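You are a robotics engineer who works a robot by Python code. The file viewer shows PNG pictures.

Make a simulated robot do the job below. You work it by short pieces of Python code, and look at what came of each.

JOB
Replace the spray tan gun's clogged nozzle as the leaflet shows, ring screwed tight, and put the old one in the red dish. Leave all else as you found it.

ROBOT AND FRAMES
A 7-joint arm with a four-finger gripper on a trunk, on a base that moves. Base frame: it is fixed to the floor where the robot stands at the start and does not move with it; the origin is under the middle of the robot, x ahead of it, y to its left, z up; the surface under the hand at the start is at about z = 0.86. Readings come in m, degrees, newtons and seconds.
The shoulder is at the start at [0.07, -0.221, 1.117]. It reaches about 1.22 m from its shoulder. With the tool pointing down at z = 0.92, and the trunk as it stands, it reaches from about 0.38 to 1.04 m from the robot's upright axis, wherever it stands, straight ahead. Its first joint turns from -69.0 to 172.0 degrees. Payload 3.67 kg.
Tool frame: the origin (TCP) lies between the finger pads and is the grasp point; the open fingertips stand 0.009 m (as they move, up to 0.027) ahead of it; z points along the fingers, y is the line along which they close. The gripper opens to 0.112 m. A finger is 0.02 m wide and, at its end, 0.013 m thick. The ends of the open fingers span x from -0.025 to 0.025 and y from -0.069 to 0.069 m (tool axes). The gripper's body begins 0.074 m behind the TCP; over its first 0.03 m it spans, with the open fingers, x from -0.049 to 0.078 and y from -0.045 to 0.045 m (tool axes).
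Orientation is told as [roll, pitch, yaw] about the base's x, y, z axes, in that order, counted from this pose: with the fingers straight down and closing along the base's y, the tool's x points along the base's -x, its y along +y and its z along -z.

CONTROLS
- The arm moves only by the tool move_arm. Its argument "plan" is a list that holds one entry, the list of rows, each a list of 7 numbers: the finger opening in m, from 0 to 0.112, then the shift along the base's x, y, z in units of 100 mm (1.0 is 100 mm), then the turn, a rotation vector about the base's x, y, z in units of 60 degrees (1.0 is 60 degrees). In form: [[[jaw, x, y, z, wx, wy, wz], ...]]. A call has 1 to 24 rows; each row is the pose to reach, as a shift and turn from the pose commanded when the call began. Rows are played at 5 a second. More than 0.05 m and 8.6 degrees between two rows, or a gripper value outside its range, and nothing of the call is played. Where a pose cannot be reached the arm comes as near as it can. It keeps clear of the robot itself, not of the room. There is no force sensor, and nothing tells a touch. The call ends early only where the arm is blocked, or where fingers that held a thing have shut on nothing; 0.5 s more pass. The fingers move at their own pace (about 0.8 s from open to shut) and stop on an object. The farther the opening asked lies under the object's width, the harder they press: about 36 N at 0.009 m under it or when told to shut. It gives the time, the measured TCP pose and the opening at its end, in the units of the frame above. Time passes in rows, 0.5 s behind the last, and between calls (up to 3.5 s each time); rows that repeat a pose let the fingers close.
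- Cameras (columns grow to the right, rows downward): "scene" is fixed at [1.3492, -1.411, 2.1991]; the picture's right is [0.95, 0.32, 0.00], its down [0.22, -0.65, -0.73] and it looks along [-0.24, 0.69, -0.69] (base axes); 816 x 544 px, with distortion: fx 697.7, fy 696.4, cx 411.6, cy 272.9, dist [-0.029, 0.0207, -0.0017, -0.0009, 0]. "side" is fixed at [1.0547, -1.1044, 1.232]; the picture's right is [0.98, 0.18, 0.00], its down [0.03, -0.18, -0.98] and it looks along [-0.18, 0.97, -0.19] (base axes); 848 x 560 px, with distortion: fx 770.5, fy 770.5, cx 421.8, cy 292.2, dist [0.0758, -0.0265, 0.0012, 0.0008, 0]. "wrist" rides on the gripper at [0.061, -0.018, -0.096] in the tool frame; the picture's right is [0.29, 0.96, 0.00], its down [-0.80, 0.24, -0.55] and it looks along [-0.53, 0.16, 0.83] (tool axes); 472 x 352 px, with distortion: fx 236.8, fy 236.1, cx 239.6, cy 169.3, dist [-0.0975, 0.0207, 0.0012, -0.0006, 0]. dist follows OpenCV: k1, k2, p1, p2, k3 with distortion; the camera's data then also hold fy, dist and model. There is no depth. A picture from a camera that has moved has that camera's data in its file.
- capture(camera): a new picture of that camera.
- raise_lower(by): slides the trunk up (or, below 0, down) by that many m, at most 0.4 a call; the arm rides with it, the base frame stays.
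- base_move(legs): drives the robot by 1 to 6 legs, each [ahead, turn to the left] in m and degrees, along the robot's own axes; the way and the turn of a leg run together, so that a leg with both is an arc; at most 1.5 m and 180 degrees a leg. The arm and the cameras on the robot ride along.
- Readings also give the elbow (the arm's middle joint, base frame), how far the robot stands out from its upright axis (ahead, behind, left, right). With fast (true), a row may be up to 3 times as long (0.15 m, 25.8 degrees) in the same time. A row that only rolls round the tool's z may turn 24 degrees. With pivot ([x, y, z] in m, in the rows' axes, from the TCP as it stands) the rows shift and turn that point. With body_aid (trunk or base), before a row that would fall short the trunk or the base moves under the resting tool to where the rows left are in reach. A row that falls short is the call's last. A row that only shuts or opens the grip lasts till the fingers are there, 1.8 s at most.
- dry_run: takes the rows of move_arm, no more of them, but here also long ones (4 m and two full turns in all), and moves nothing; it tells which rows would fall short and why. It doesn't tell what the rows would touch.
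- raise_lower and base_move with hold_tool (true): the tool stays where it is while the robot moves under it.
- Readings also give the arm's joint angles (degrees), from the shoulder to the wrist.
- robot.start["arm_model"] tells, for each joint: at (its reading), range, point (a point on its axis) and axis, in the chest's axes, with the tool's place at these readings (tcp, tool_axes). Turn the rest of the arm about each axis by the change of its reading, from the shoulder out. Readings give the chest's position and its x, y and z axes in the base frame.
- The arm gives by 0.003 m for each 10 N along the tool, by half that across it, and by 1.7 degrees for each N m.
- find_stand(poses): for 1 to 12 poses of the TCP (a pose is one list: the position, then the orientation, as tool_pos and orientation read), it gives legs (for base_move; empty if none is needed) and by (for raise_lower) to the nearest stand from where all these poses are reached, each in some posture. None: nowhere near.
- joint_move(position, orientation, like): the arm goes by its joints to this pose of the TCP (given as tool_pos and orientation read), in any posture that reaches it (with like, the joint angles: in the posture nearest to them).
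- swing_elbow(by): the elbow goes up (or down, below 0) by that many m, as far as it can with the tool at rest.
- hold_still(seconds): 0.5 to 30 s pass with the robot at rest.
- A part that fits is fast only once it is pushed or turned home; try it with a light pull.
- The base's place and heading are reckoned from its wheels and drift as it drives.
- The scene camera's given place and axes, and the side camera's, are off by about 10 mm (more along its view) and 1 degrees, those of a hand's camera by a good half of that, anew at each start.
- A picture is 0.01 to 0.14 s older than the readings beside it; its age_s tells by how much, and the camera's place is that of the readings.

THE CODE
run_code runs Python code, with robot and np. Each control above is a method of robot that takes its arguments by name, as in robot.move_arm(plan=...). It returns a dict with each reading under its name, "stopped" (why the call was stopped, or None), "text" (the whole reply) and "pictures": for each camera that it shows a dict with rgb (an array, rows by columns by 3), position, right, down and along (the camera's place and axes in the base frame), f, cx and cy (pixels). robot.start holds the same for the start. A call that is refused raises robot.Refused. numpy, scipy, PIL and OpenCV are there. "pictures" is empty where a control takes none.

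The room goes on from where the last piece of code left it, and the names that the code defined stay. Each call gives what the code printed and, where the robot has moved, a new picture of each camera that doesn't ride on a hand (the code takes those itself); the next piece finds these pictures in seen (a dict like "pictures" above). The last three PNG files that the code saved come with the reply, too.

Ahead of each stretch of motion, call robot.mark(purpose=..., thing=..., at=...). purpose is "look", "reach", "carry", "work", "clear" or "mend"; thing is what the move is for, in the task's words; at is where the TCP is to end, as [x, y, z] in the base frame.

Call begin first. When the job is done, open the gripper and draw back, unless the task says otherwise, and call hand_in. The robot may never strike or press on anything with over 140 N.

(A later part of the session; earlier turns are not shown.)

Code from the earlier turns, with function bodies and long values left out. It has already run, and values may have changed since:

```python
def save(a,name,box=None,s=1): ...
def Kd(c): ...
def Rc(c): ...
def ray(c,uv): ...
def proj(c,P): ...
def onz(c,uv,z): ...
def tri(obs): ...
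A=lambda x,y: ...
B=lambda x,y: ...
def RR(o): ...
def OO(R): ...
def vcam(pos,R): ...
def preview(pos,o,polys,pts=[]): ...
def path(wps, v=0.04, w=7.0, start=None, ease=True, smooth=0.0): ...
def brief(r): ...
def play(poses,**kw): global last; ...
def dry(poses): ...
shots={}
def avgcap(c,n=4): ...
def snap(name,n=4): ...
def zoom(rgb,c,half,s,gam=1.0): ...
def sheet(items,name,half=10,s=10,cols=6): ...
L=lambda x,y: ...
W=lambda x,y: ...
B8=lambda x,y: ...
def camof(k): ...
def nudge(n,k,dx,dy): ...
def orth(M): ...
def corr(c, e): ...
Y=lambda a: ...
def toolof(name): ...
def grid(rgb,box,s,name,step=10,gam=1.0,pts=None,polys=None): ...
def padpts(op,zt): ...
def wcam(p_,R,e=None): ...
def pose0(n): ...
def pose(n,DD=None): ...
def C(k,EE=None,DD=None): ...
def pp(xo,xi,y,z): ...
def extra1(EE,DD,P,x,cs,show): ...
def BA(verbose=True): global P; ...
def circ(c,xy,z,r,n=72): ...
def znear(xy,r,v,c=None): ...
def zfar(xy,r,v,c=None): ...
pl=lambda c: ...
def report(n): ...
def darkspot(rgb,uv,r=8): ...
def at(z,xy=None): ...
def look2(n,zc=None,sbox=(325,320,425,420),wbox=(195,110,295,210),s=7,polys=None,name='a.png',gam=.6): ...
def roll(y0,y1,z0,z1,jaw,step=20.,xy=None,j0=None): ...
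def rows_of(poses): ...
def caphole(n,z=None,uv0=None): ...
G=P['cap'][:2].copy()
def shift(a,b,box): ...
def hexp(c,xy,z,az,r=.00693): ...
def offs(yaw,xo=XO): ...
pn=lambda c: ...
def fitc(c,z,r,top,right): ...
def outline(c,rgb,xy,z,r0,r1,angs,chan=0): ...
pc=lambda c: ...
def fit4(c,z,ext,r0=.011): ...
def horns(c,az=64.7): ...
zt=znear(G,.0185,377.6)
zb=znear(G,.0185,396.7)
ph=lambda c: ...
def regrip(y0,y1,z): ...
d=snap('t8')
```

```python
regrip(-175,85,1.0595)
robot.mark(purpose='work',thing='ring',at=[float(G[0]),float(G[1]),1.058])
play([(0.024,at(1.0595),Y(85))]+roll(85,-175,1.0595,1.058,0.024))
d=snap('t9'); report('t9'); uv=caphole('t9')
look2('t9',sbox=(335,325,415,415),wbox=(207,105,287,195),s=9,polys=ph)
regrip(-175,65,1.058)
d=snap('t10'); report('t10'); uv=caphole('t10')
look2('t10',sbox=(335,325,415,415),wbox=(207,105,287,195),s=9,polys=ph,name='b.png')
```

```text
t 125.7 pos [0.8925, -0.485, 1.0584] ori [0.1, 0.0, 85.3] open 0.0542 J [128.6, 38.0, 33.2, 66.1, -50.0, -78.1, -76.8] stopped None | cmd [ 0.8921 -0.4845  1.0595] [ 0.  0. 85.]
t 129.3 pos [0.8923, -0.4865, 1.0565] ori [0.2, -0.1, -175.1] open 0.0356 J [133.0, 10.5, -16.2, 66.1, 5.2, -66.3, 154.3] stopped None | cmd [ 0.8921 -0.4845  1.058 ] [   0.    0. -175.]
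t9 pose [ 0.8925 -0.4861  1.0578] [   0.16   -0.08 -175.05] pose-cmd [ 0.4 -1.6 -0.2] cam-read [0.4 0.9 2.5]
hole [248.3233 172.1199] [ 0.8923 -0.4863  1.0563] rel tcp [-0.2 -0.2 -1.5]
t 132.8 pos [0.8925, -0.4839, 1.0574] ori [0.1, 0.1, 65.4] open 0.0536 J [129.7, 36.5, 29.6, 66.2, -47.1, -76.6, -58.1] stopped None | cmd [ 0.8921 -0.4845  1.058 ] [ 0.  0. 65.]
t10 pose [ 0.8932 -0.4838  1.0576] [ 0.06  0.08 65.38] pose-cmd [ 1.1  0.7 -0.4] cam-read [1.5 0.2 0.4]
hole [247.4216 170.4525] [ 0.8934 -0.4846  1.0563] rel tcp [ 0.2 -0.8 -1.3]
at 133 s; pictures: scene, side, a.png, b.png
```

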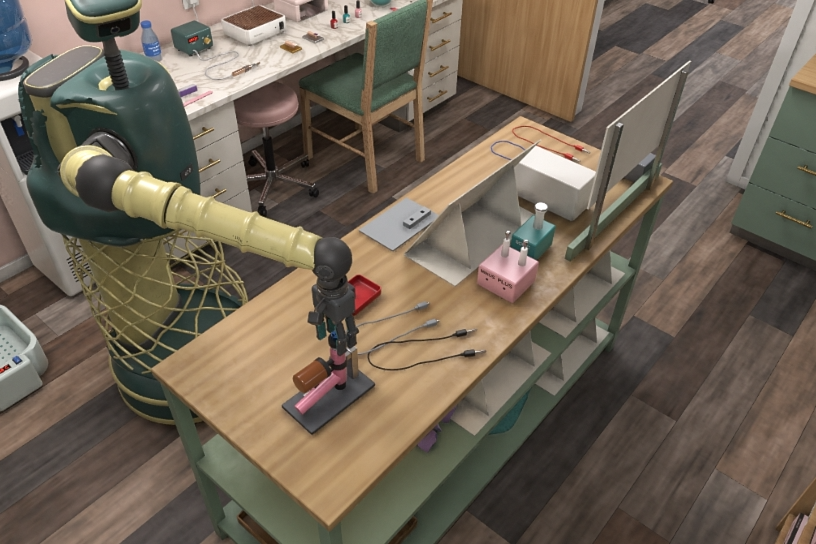

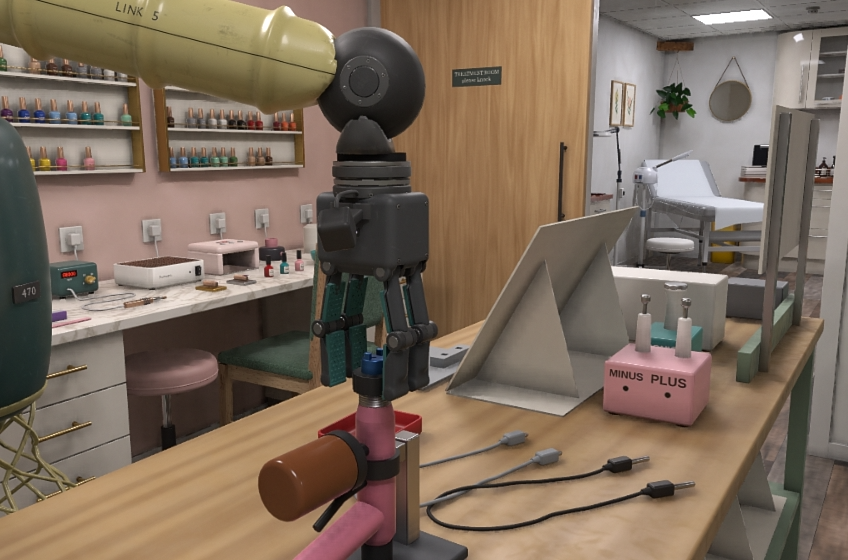

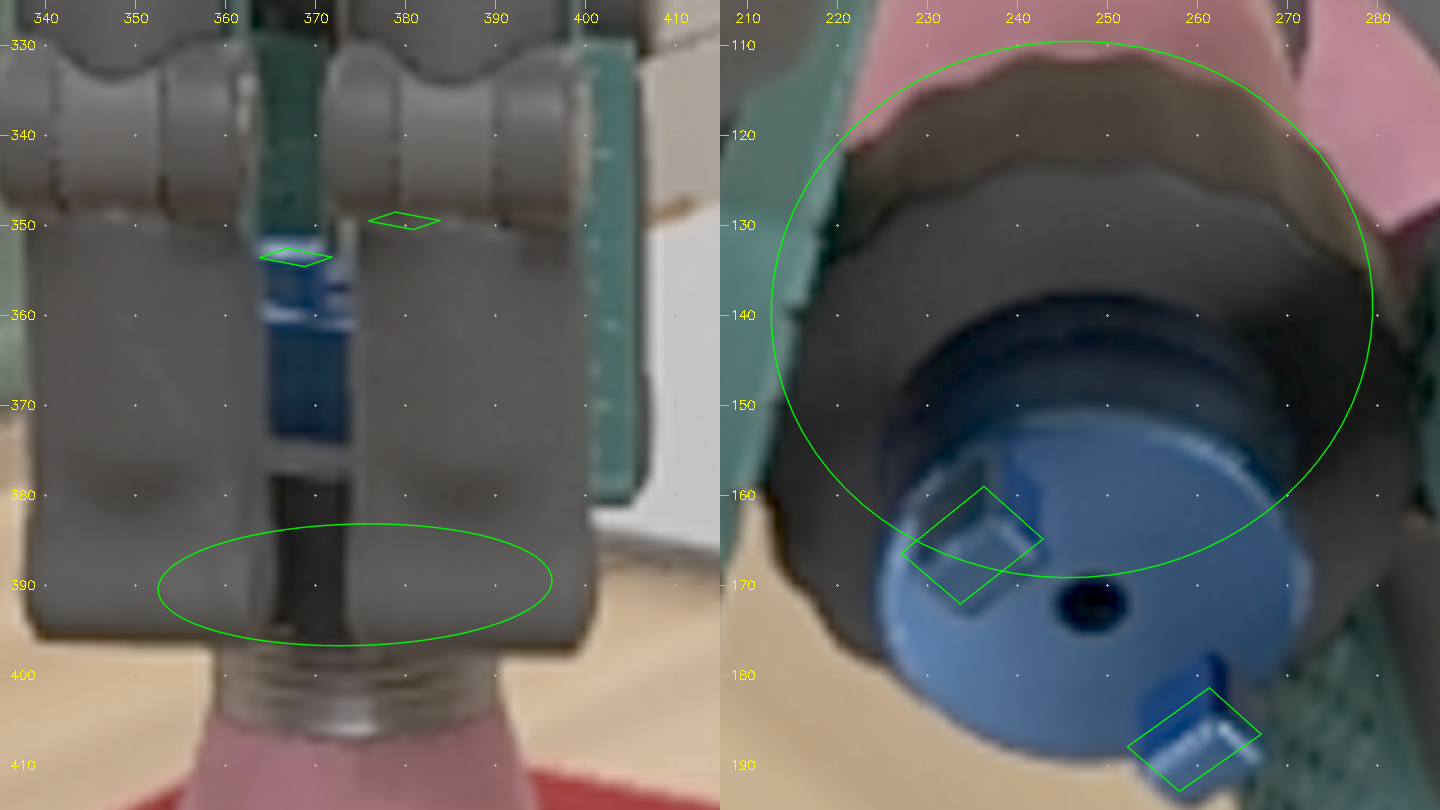

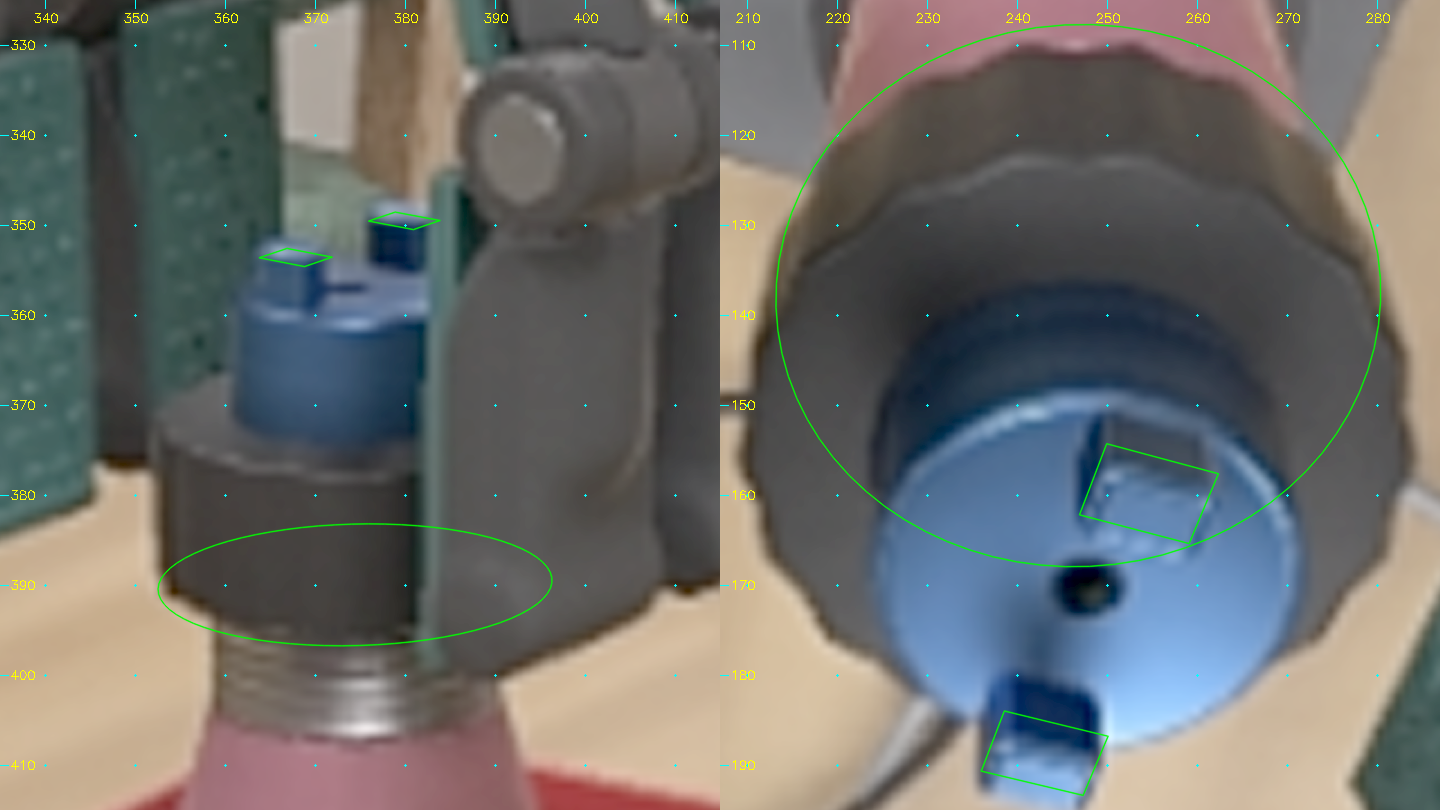

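```python
def phase(n):
    c=wcam(np.zeros(3),np.eye(3)); rgb=shots[n]['wrist']['rgb']
    an=np.radians(np.arange(-52,24,1.)); 
    red=np.clip(rgb[...,0].astype(float),0,255)[...,None]
    rr=outline(c,red,(0,0),.0297,.0155,.0215,an)
    M=np.c_[np.ones_like(an),an,an**2,np.cos(18*an),np.sin(18*an)]; x=np.linalg.lstsq(M,rr,rcond=None)[0]
    return round(np.degrees(np.arctan2(x[4],x[3]))/18,1),round(np.hypot(x[3],x[4])*1000,2)
for n in ('r1','r2','r3','t5','t6','t7','t8','t9','t10'): print(n,phase(n))
robot.mark(purpose='work',thing='ring',at=[float(G[0]),float(G[1]),1.057])
play([(0.024,at(1.058),Y(65))]+roll(65,-25,1.058,1.0575,0.024,step=15))
d=snap('t11'); report('t11'); uv=caphole('t11'); print(phase('t11'))
look2('t11',sbox=(335,325,415,415),wbox=(207,105,287,195),s=9,polys=ph)
```

```text
r1 (np.float64(-0.8), np.float64(0.52))
r2 (np.float64(-2.2), np.float64(0.42))
r3 (np.float64(-2.7), np.float64(0.4))
t5 (np.float64(9.4), np.float64(0.11))
t6 (np.float64(8.7), np.float64(0.0))
t7 (np.float64(-3.8), np.float64(0.12))
t8 (np.float64(-7.6), np.float64(0.21))
t9 (np.float64(-5.4), np.float64(0.39))
t10 (np.float64(-6.2), np.float64(0.4))
t 135.5 pos [0.8919, -0.4849, 1.0584] ori [0.0, -0.3, -25.1] open 0.036 J [133.4, 29.3, 14.9, 66.4, -33.0, -70.7, 25.6] stopped None | cmd [ 0.8921 -0.4845  1.0575] [  0.   0. -25.]
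t11 pose [ 0.8929 -0.4848  1.0588] [  0.04  -0.36 -25.14] pose-cmd [ 0.8 -0.3  1.3] cam-read [1.9 0.2 0.8]
hole [248.2611 170.2185] [ 0.8928 -0.4847  1.0563] rel tcp [-0.   0.1 -2.5]
(np.float64(-6.0), np.float64(0.31))
at 135 s; pictures: scene, side, a.png
```

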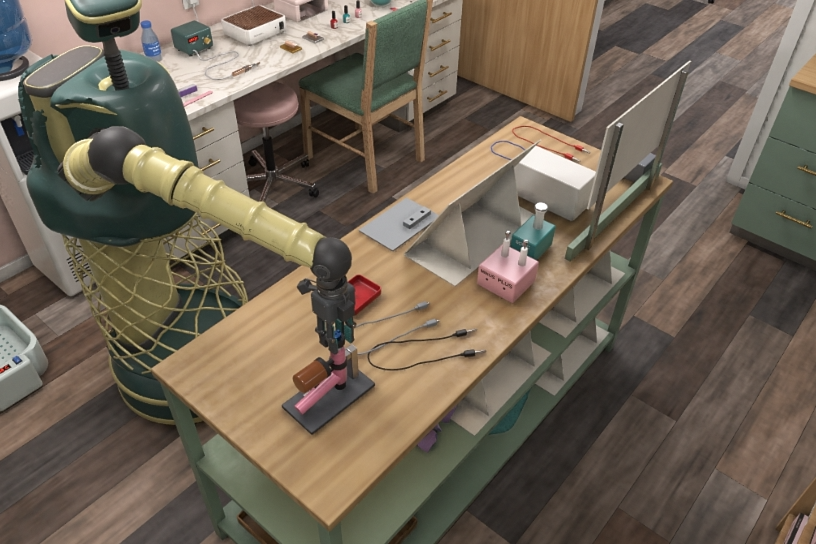

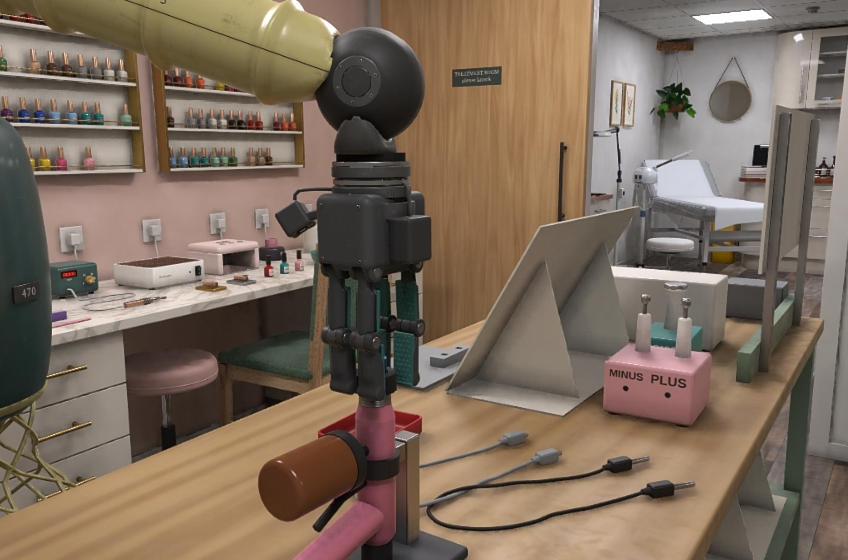

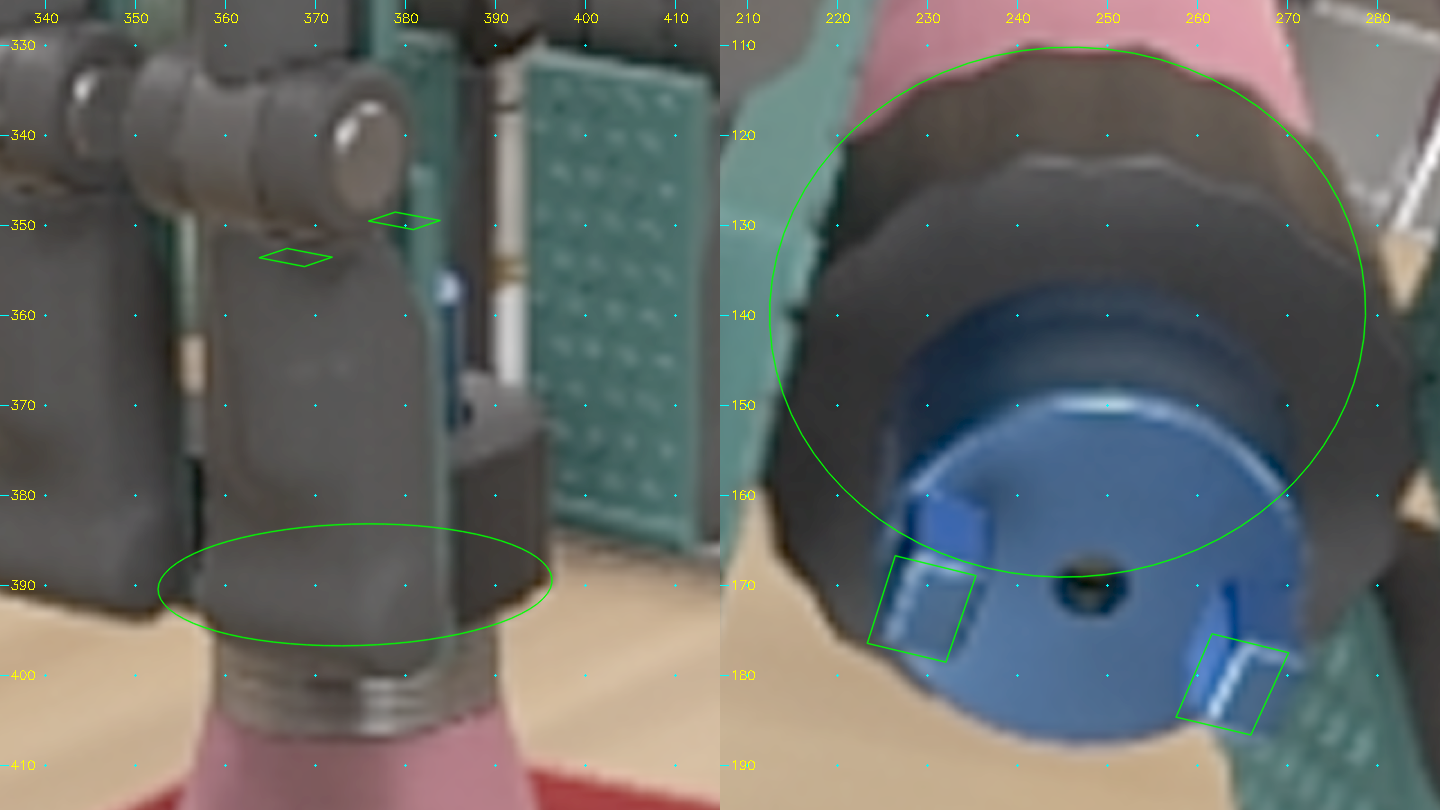

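```python
yw=-25
for i,stp in enumerate((28,15,15,15,15,15,15)):
    n=f'u{i}'; k=int(np.ceil(stp/8))
    play([(0.024,at(1.0575),Y(yw-stp*(j+1)/k)) for j in range(k)]); yw-=stp
    d=snap(n); lag=OO(pose(n)[1])[2]-yw; ph_=phase(n); print('  total',1005-yw,'lag',round(lag,2),'phase',ph_)
    if lag>.8 or abs(ph_[0]+6)>2.5: break
look2(n,sbox=(335,325,415,415),wbox=(207,105,287,195),s=9,polys=ph)
```

```text
t 136.5 pos [0.8918, -0.4852, 1.0582] ori [0.1, -0.2, -52.6] open 0.0356 J [134.2, 25.9, 8.8, 66.3, -26.2, -69.0, 49.6] stopped None | cmd [ 0.8921 -0.4845  1.0575] [  0.   0. -53.]
  total 1058 lag 0.4 phase (np.float64(-5.5), np.float64(0.3))
t 137.3 pos [0.8917, -0.4853, 1.0581] ori [0.1, -0.1, -67.4] open 0.0356 J [134.3, 24.4, 6.3, 66.2, -23.3, -68.4, 62.9] stopped None | cmd [ 0.8921 -0.4845  1.0575] [  0.   0. -68.]
  total 1073 lag 0.58 phase (np.float64(-6.0), np.float64(0.29))
t 138.0 pos [0.8914, -0.4844, 1.058] ori [0.1, -0.4, -81.5] open 0.0365 J [134.6, 22.4, 3.1, 66.4, -19.6, -67.6, 74.9] stopped None | cmd [ 0.8921 -0.4845  1.0575] [  0.   0. -83.]
  total 1088 lag 1.51 phase (np.float64(8.0), np.float64(0.28))
at 138 s; pictures: scene, side, a.png
```

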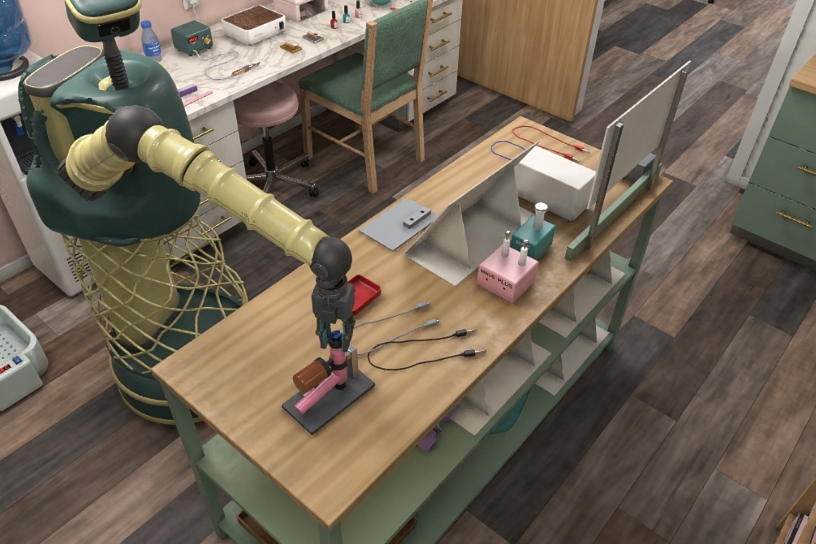

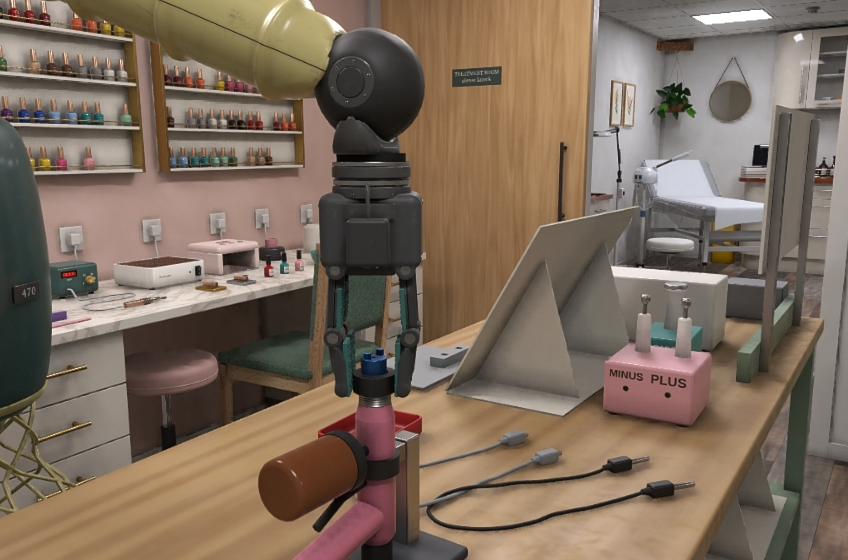

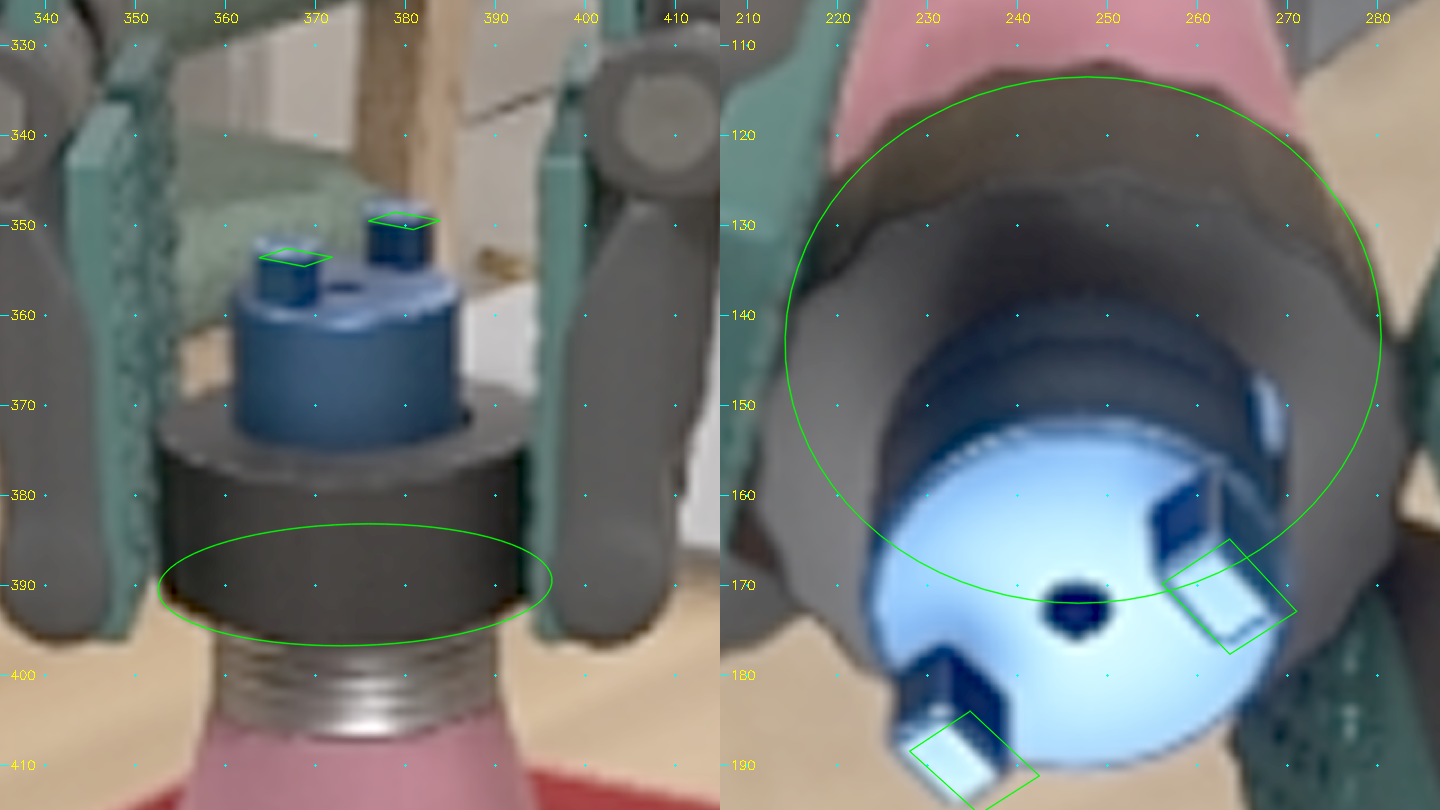

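```python
robot.mark(purpose='clear',thing='ring',at=[.82,-.45,1.21])
way=[(0.06,at(1.058),Y(-82)),(0.07,at(1.066),Y(-82))]+path([(0.085,at(1.125),Y(-82)),(0.112,(.82,-.45,1.21),Y(-70))],smooth=.8,start=(0.07,at(1.066),Y(-82)))
play(way)
d=snap('end')
a=grid(shots['leaf']['side']['rgb'],(345,340,405,415),10,None,step=5,gam=.6); b=grid(d['side']['rgb'],(345,340,405,415),10,None,step=5,gam=.6); save(np.hstack([a,b]),'a.png')
print('ring',shift(shots['leaf']['side']['rgb'],d['side']['rgb'],(350,376,400,400)),'cap',shift(shots['leaf']['side']['rgb'],d['side']['rgb'],(360,346,388,368)),'gun',shift(shots['leaf']['side']['rgb'],d['side']['rgb'],(290,430,420,528)))
a=zoom(shots['s0']['scene']['rgb'],(400,300),(150,140),2.4); b=zoom(d['scene']['rgb'],(400,300),(150,140),2.4); save(np.hstack([a,b]),'b.png')
save(d['wrist']['rgb'],'w.png',s=2)
```

```text
t 140.0 pos [0.8197, -0.4493, 1.2112] ori [-0.2, -0.1, -70.1] open 0.1119 J [149.5, 22.4, 4.6, 73.7, -22.5, -76.3, 68.0] stopped None | cmd [ 0.82 -0.45  1.21] [  0.   0. -70.]
ring (array([-0.0366, -0.2951], dtype=float32), 0.995) cap (array([-0.6617, -0.3064], dtype=float32), 0.981) gun (array([ 0.1709, -0.2201], dtype=float32), 0.985)
at 140 s; pictures: scene, side, a.png, b.png, w.png
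```

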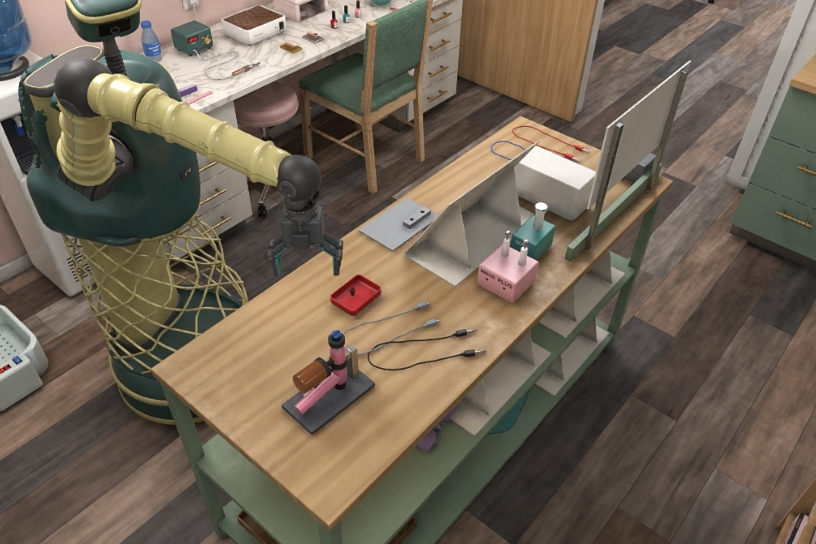

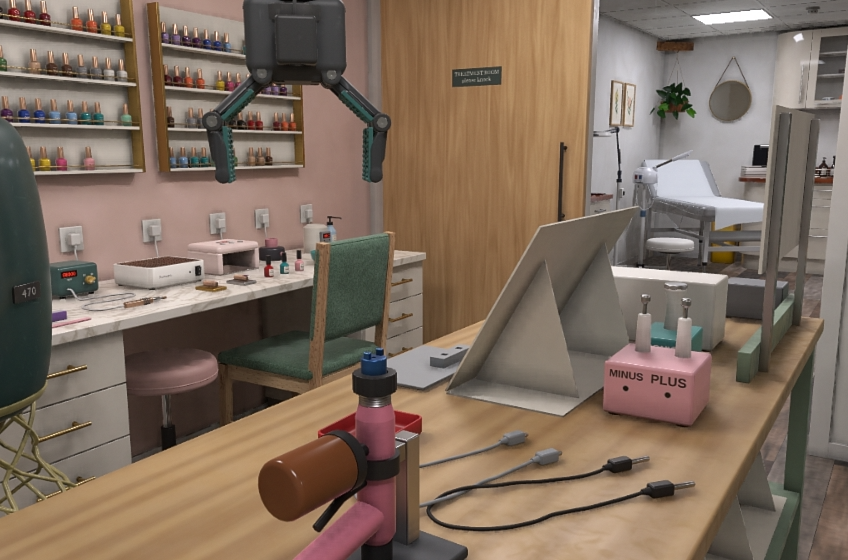

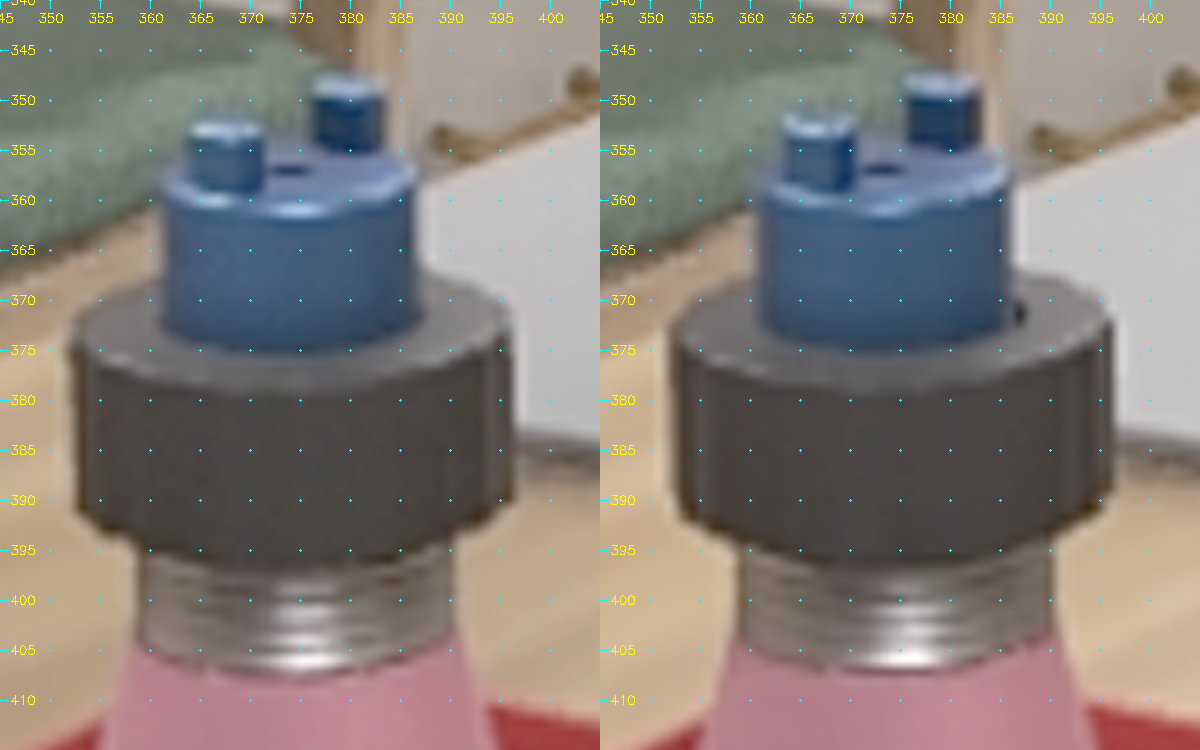

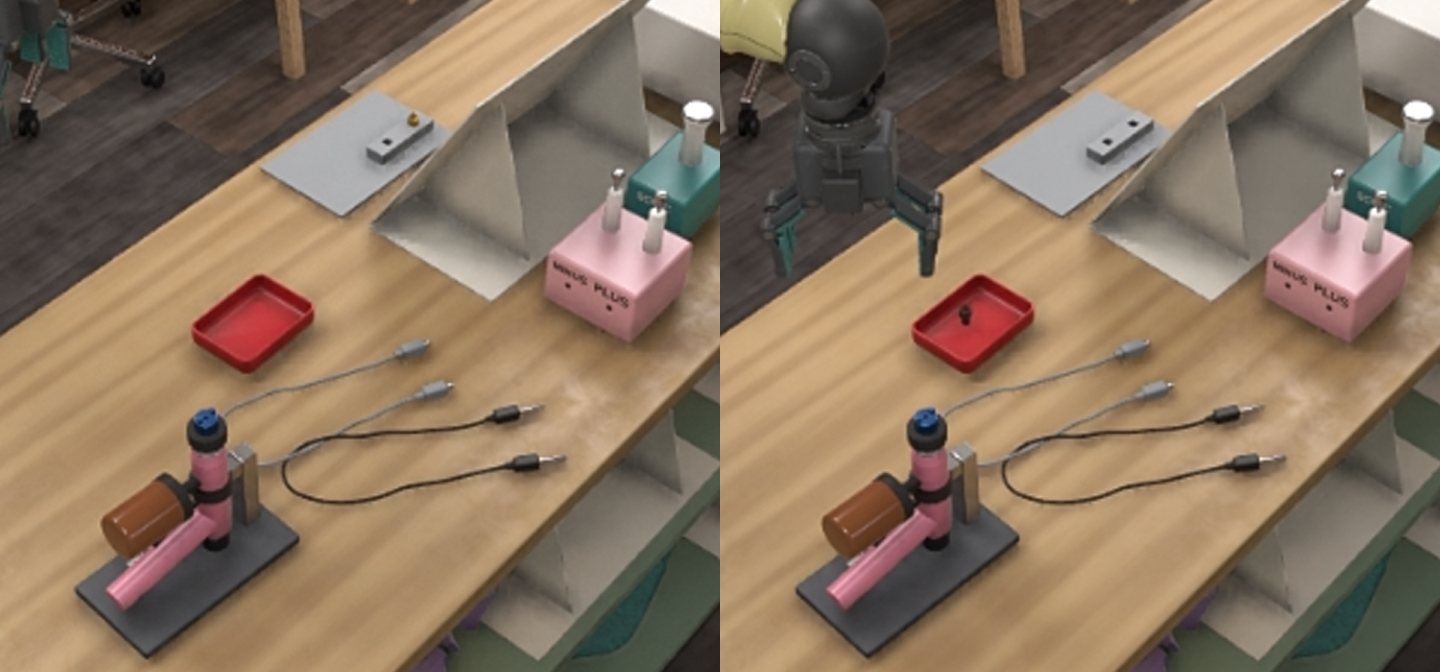

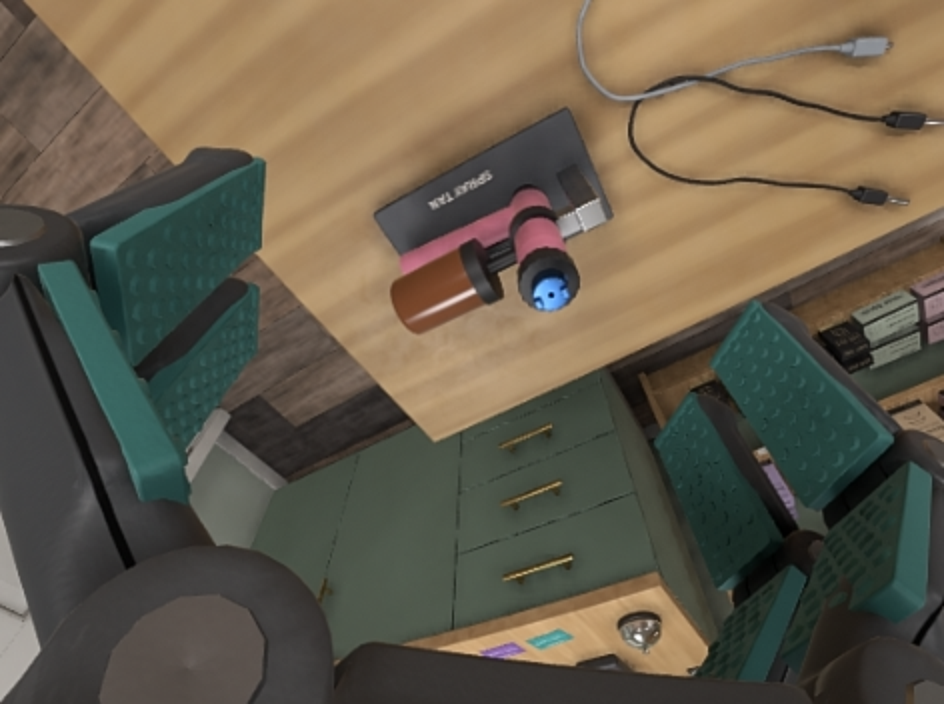

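Request:
hand_in()

```text
Handed in.
```

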